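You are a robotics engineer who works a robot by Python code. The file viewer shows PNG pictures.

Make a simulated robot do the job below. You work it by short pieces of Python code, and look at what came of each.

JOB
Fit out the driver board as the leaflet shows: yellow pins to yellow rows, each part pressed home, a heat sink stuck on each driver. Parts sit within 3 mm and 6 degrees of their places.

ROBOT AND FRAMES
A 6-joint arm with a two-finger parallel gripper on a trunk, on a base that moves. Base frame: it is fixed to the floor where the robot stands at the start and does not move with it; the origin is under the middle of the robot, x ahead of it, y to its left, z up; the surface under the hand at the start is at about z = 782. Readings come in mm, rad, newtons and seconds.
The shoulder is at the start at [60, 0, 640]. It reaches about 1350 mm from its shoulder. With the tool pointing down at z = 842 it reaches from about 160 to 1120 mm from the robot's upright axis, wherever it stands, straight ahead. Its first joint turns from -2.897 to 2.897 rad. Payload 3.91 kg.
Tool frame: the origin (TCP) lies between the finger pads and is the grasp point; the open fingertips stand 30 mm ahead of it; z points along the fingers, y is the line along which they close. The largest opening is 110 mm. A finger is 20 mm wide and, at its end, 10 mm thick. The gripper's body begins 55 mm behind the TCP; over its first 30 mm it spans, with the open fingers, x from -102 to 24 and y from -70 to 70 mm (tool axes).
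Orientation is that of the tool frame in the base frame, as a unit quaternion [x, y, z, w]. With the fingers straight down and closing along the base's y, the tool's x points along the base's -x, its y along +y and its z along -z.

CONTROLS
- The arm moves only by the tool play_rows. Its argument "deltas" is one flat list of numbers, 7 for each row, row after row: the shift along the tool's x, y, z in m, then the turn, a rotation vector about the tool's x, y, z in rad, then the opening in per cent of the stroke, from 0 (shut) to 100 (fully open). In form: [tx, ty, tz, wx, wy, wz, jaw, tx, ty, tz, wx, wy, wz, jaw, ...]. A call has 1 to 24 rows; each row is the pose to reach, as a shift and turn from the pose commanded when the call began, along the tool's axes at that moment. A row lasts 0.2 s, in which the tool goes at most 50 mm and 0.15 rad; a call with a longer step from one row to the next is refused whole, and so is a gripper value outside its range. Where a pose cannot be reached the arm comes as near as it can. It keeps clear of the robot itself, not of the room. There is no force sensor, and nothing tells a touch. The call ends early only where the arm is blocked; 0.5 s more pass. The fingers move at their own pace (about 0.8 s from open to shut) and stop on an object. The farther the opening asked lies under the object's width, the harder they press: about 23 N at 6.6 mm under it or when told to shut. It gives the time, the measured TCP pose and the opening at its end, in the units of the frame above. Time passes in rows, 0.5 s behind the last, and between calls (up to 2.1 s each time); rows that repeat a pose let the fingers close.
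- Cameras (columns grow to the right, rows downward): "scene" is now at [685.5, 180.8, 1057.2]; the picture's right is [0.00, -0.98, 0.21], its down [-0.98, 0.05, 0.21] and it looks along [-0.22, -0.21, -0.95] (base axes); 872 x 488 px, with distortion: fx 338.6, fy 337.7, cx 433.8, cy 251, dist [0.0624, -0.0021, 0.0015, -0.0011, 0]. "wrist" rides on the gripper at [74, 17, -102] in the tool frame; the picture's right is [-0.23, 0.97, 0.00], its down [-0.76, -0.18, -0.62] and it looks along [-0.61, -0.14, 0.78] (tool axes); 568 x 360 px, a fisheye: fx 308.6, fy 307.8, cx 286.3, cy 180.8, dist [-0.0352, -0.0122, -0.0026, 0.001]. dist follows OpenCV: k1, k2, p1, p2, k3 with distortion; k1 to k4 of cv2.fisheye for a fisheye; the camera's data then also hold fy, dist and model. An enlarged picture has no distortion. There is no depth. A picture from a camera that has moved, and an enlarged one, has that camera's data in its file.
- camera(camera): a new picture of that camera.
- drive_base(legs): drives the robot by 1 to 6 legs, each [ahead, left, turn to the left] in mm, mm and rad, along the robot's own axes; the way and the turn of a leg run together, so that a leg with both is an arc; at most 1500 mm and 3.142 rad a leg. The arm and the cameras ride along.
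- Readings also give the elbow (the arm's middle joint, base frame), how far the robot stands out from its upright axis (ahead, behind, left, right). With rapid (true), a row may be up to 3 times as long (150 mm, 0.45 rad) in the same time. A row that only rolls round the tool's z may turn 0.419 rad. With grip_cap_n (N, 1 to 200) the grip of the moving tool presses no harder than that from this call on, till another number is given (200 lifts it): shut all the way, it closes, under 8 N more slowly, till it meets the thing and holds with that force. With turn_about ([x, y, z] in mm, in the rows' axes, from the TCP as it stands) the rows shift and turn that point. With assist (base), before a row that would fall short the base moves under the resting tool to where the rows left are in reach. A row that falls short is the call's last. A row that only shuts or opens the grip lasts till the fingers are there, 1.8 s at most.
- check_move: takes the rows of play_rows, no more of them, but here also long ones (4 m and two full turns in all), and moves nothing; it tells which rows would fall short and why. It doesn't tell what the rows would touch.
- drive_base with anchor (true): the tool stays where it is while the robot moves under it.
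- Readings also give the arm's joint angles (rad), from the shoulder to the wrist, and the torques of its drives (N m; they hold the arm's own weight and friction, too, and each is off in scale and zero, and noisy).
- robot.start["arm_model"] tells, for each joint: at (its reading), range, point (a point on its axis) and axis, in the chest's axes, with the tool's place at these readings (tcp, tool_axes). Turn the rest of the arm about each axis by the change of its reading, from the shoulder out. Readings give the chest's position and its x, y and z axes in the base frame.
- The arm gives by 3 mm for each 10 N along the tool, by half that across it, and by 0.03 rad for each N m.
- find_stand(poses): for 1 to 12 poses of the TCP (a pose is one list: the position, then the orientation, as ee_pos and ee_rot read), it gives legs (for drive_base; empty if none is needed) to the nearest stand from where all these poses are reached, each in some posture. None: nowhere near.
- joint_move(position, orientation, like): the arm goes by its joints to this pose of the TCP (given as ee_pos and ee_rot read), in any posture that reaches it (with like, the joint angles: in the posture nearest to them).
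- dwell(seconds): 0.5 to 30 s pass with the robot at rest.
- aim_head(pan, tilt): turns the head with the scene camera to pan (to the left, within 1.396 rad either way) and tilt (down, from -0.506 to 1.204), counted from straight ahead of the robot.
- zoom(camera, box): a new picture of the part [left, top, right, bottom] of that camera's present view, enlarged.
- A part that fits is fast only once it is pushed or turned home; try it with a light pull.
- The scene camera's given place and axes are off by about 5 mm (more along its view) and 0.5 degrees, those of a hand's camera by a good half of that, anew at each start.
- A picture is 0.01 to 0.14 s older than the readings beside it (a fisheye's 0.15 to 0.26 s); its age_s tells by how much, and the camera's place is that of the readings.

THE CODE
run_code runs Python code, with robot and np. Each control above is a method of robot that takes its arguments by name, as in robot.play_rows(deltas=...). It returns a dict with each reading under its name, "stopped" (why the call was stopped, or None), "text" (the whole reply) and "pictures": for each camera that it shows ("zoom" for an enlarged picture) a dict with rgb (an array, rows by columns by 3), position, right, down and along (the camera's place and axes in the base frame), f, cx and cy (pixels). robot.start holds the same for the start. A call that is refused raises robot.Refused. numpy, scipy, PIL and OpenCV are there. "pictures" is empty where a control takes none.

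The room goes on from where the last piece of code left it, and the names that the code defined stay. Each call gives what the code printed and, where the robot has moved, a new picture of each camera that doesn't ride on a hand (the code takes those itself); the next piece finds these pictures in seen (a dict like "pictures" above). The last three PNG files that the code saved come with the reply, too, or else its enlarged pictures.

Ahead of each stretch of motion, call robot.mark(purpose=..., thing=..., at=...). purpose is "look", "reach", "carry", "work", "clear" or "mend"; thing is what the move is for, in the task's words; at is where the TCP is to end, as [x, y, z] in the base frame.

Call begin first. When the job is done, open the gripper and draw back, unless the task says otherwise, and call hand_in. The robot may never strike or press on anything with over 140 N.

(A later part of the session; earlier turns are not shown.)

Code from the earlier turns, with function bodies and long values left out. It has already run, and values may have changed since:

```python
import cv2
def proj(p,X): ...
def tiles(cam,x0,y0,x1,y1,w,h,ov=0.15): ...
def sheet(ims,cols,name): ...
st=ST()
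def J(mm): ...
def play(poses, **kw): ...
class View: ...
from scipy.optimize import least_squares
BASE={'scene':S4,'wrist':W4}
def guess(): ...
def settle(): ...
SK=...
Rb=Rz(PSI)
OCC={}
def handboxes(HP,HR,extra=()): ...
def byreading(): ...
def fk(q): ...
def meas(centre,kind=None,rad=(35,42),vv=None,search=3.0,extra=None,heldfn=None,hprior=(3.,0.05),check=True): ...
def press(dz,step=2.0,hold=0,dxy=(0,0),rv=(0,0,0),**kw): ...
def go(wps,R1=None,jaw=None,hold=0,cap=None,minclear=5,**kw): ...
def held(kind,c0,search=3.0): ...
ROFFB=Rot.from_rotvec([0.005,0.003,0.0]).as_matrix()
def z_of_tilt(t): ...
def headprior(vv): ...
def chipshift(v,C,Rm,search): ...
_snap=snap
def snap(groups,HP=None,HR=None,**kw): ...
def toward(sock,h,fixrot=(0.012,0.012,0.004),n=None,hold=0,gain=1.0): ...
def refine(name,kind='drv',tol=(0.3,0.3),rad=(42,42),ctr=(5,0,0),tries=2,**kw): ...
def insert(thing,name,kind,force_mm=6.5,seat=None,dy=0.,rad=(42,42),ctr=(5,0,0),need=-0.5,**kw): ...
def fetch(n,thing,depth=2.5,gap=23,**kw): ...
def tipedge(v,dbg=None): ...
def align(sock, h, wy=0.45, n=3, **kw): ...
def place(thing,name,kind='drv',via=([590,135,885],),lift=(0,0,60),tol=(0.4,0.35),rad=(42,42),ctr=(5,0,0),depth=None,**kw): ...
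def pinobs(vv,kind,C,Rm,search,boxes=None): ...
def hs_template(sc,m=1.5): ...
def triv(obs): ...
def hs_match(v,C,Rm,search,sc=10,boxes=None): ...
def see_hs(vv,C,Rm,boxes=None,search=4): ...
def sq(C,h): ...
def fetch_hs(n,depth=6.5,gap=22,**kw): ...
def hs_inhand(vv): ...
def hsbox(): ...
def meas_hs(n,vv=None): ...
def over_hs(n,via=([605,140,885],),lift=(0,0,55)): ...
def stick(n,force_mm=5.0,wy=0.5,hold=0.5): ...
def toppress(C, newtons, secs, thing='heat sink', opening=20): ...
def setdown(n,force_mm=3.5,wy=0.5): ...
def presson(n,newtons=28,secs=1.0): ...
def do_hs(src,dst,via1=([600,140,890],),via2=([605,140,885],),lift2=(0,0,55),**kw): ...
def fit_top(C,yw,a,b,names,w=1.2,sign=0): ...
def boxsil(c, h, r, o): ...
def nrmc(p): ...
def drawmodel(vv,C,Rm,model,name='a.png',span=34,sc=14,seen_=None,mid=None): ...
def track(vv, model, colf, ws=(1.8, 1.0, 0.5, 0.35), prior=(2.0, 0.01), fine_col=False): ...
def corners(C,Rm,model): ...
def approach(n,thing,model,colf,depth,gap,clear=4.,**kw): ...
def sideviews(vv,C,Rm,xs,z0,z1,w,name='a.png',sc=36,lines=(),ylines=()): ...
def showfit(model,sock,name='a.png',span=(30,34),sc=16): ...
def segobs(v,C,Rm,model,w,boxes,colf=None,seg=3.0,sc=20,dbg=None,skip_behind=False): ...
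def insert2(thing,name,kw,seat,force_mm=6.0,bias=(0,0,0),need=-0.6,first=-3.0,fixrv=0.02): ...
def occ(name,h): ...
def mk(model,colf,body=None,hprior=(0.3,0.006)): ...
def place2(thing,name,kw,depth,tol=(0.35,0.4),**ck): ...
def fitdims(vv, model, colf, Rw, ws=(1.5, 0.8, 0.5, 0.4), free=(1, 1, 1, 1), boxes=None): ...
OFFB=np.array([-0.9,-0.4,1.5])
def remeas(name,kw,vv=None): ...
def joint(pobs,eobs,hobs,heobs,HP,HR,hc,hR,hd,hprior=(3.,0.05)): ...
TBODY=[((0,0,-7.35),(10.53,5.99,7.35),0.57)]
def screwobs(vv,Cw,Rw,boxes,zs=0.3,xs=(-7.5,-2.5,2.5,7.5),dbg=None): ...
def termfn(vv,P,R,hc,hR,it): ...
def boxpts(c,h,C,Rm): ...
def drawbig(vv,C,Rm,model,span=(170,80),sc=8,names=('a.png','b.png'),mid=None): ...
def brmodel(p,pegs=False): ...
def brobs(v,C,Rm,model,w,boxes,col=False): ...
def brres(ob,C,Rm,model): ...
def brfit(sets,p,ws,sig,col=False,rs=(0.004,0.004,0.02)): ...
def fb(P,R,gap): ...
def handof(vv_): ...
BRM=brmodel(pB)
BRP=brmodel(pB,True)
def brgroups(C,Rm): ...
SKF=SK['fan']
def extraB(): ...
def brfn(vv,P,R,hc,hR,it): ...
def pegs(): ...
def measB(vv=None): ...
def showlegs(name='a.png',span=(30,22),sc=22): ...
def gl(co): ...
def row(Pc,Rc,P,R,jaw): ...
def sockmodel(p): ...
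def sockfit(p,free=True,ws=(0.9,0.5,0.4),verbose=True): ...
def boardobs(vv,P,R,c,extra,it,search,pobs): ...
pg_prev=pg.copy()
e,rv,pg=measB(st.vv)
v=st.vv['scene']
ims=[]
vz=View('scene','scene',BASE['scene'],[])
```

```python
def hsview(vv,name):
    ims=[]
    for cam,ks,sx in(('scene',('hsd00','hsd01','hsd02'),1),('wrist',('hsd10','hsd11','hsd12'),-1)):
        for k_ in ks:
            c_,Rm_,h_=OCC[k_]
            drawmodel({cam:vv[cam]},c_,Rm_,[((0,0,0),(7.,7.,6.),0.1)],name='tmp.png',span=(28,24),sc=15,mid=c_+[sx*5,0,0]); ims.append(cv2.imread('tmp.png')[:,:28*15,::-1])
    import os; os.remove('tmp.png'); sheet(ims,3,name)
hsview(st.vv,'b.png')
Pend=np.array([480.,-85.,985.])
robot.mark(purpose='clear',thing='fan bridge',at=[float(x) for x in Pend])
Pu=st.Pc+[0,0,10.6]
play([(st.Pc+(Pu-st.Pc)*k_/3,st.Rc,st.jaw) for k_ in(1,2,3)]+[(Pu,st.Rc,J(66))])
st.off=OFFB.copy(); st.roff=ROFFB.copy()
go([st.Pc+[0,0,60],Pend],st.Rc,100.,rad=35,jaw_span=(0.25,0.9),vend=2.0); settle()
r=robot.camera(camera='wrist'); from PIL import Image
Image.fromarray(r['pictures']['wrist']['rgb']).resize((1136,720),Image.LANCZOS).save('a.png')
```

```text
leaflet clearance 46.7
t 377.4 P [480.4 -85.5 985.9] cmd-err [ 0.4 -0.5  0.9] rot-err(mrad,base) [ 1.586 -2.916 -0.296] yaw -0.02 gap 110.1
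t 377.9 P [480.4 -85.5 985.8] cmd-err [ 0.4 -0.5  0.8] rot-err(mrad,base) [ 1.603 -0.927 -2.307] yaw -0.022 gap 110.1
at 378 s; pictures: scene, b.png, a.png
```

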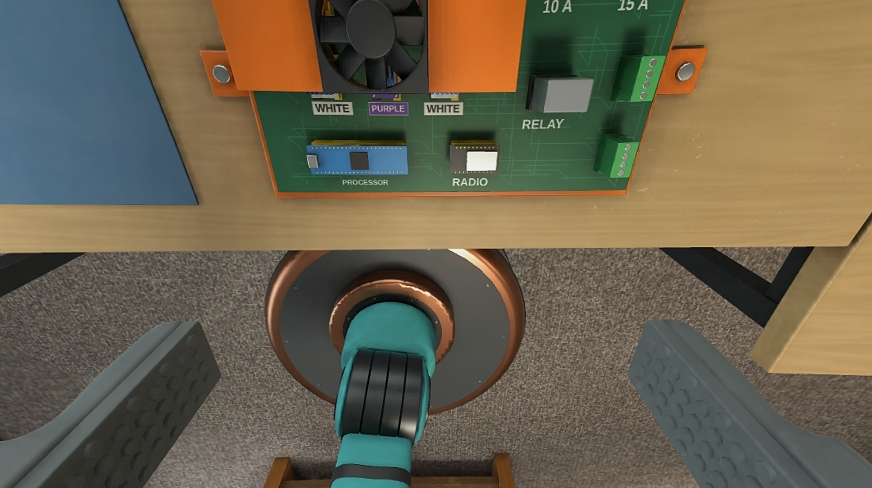

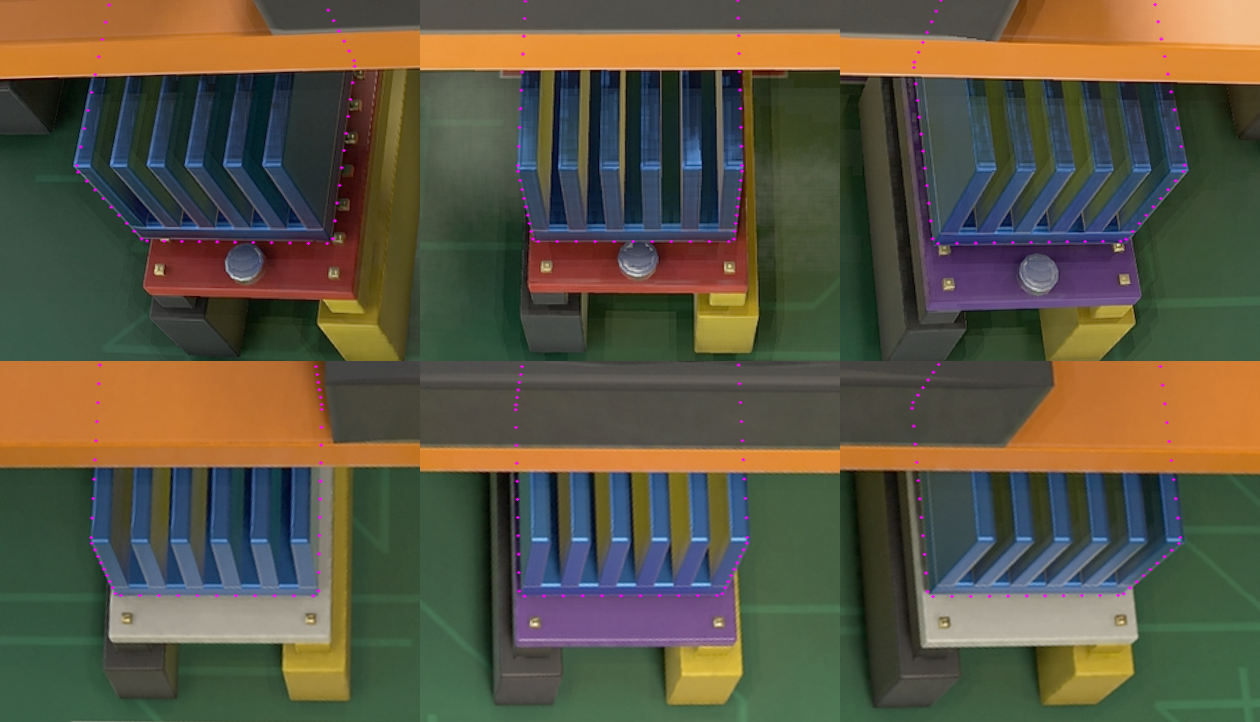

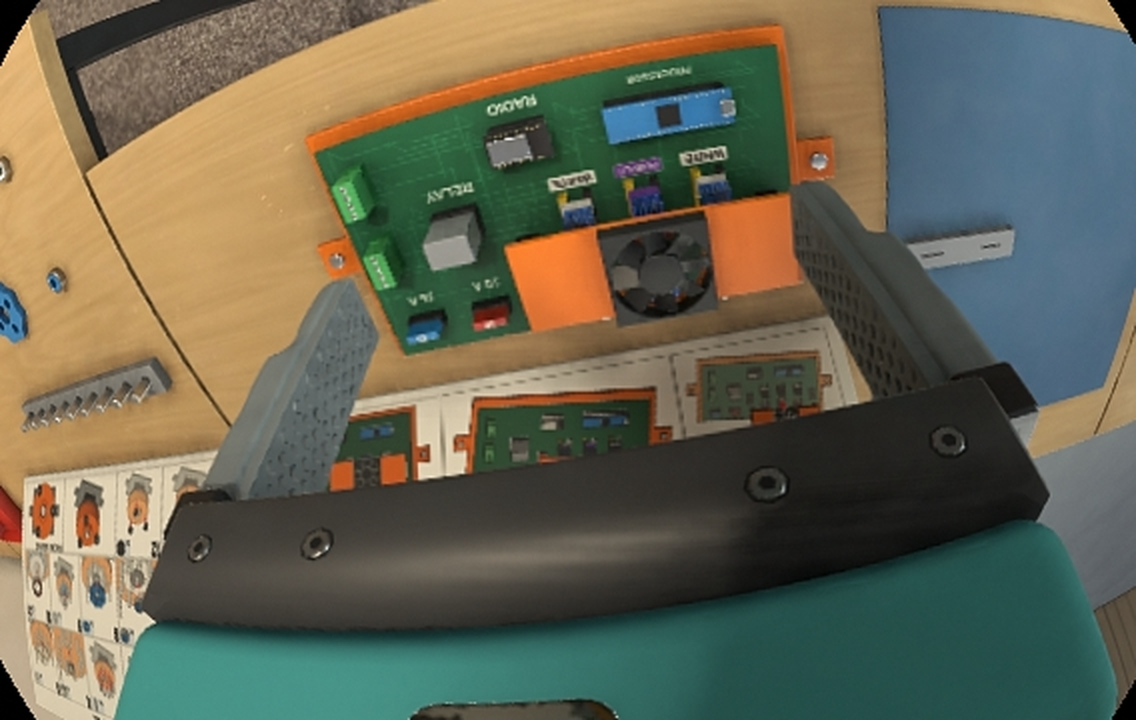

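```python
byreading(); P,R=guess()
big=[[SKF+Rb@[x,y,z] for x in(-92,52) for y in(-165,82) for z in(-8,38)]]
vv=_snap(big,P,R,margin=0); st.hprior=(np.array([0.001,-0.004]),np.array([0.0015,0.003])); st.fansock=False
CB=SKF+[0,0,35.67-6.2]
def exB(): return [(R.T@(CB+Rb@np.array(c,float)-P),R.T@Rb,np.array(h)+0.4) for c,h,r_ in BRP]
meas(SKF+[-40,-50,0],vv=vv,extra=exB); P,R=st.HP,st.HR
st.href=None
for nm_,Cn,mod in(('bridge',CB,BRM[:2]),('t0',SK['t0']+[0,0,14.78],TBODY),('t1',SK['t1']+[0,0,14.78],TBODY)):
    Sx=dict(C=Cn.copy(),R=Rb.copy())
    for w in(1.2,0.8):
        ob=sum((brobs(v,Sx['C'],Rb,mod,w,handboxes(P,R,[])) for v in vv.values()),[])
        s_=least_squares(lambda x:np.r_[brres(ob,Cn+x,Rb,mod)/0.1,x/1.0],np.zeros(3),loss='soft_l1'); Sx['C']=Cn+s_.x
    print(nm_,'off its seated place',s_.x.round(2),len(ob),np.median(abs(brres(ob,Sx['C'],Rb,mod))).round(3))
im=vv['wrist'].rect(SKF+Rb@[75,90,5],-Rb[:,1],-Rb[:,0],270,175,5)[0]; Image.fromarray(np.ascontiguousarray(im.astype(np.uint8))).save('a.png')
im=vv['scene'].rect(SKF+Rb@[40,90,5],-Rb[:,1],-Rb[:,0],270,140,5)[0]; Image.fromarray(np.ascontiguousarray(im.astype(np.uint8))).save('b.png')
z=robot.zoom(camera='wrist',box=[160,150,430,250]); Image.fromarray(np.ascontiguousarray(z['pictures']['zoom']['rgb'][::-1,::-1])).resize((1400,int(1400*z['pictures']['zoom']['rgb'].shape[0]/z['pictures']['zoom']['rgb'].shape[1])),Image.LANCZOS).save('c.png')
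```

```text
{'s_p': (45, 0.041), 'w_p': (55, 0.032)} head [-0.485 -5.029]
hand [479.012 -84.781 986.792] off [-0.988  0.219  1.792] [ 2.315  1.919 -0.82 ] bridge off its seated place [ 0.14  0.03 -0.21] 192 0.09
t0 off its seated place [0.35 0.06 0.09] 42 0.06
t1 off its seated place [0.17 0.05 0.12] 44 0.04
at 378 s; pictures: a.png, b.png, c.png
```

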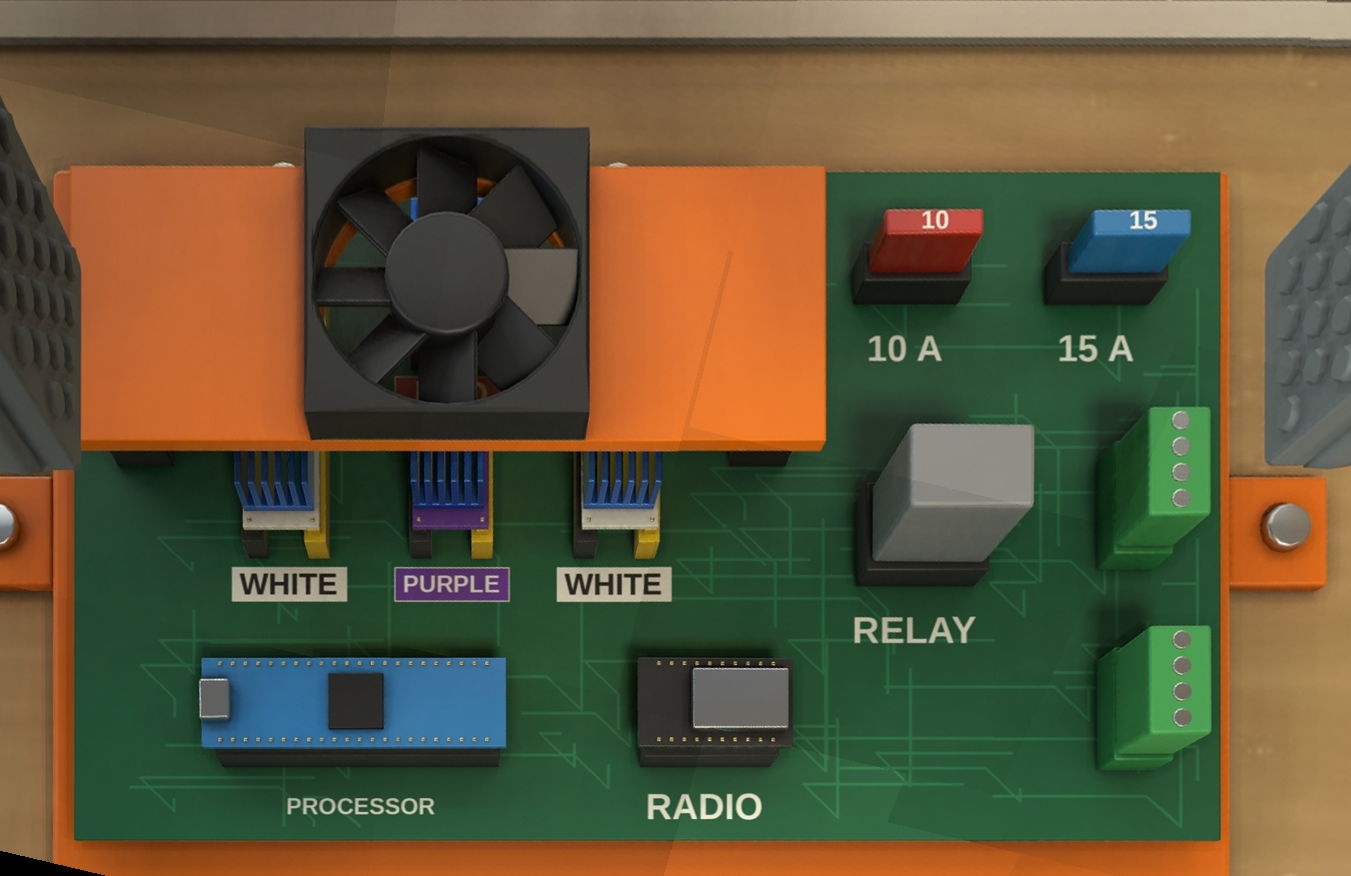

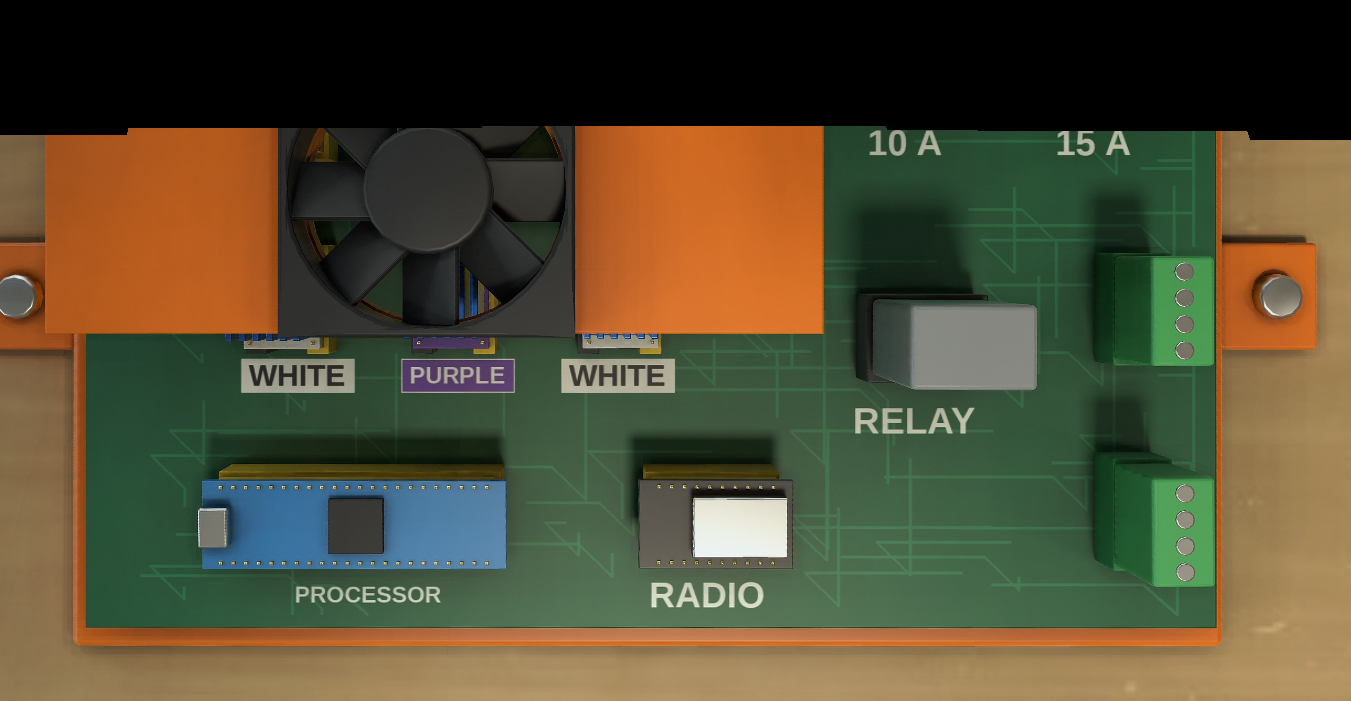

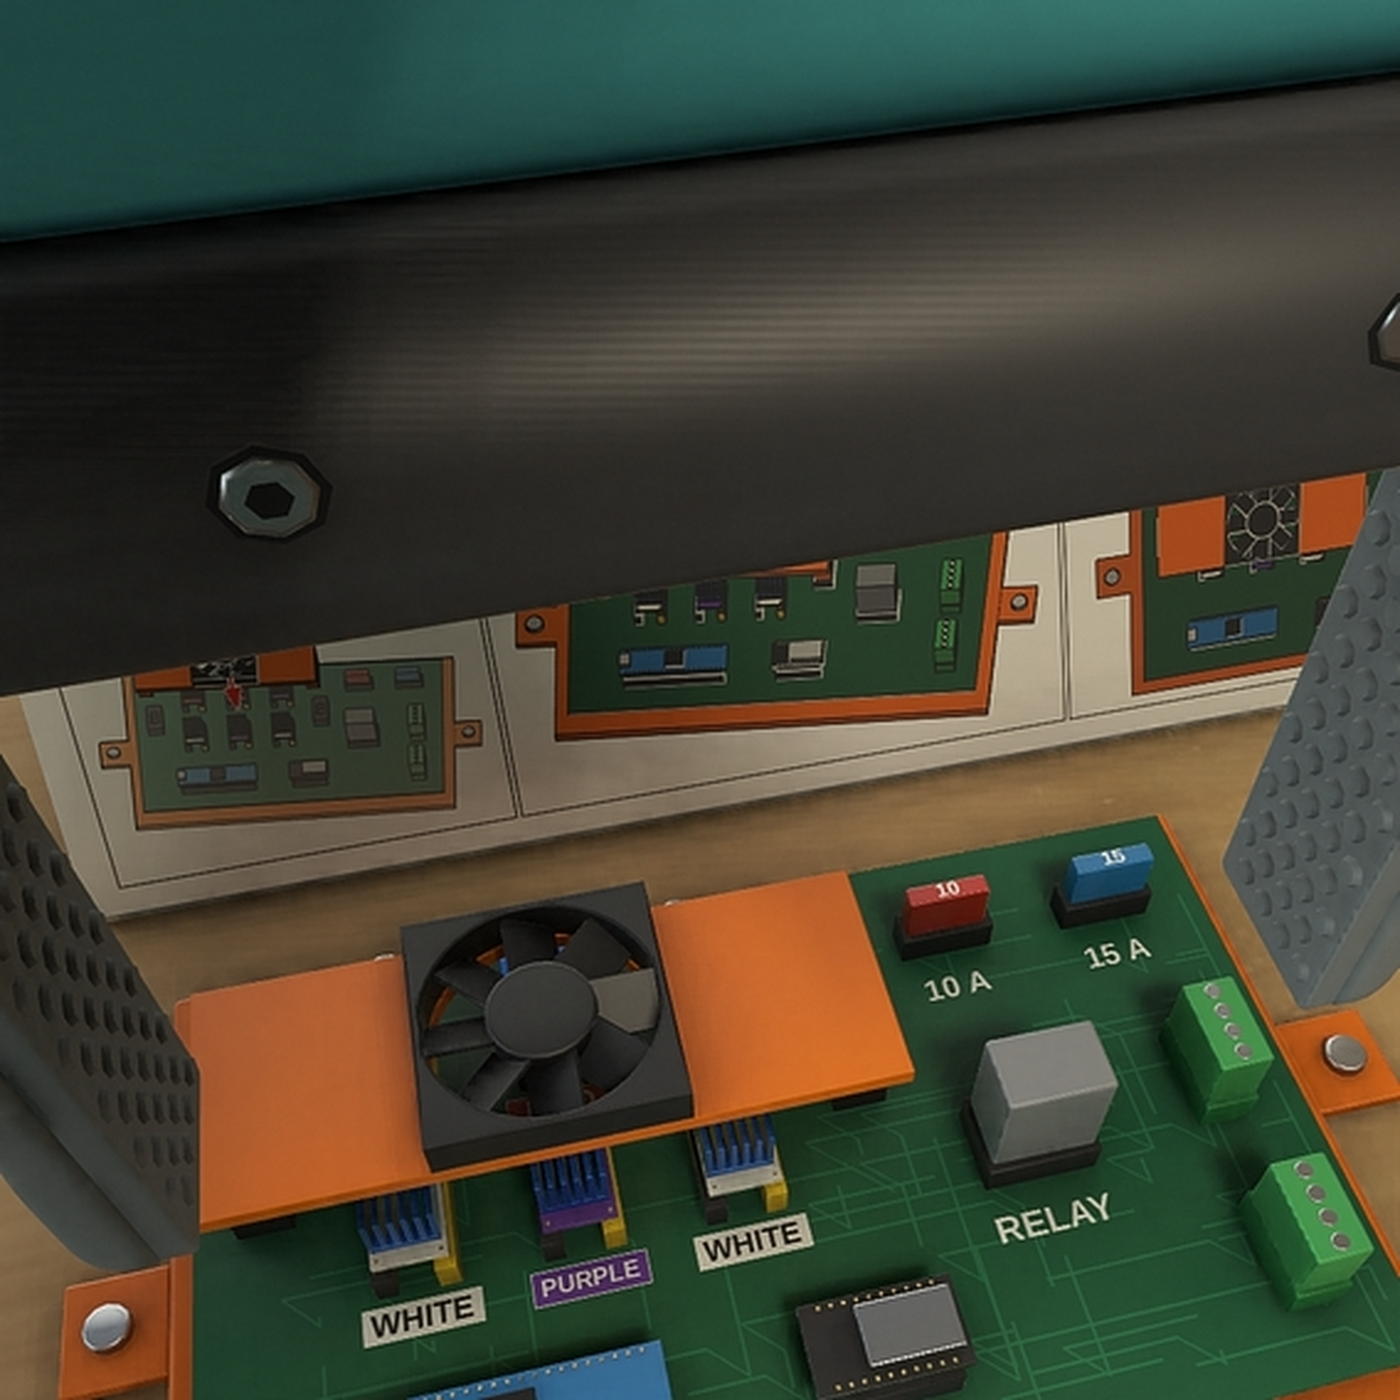

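Request:
hand_in()

```text
Handed in.
```

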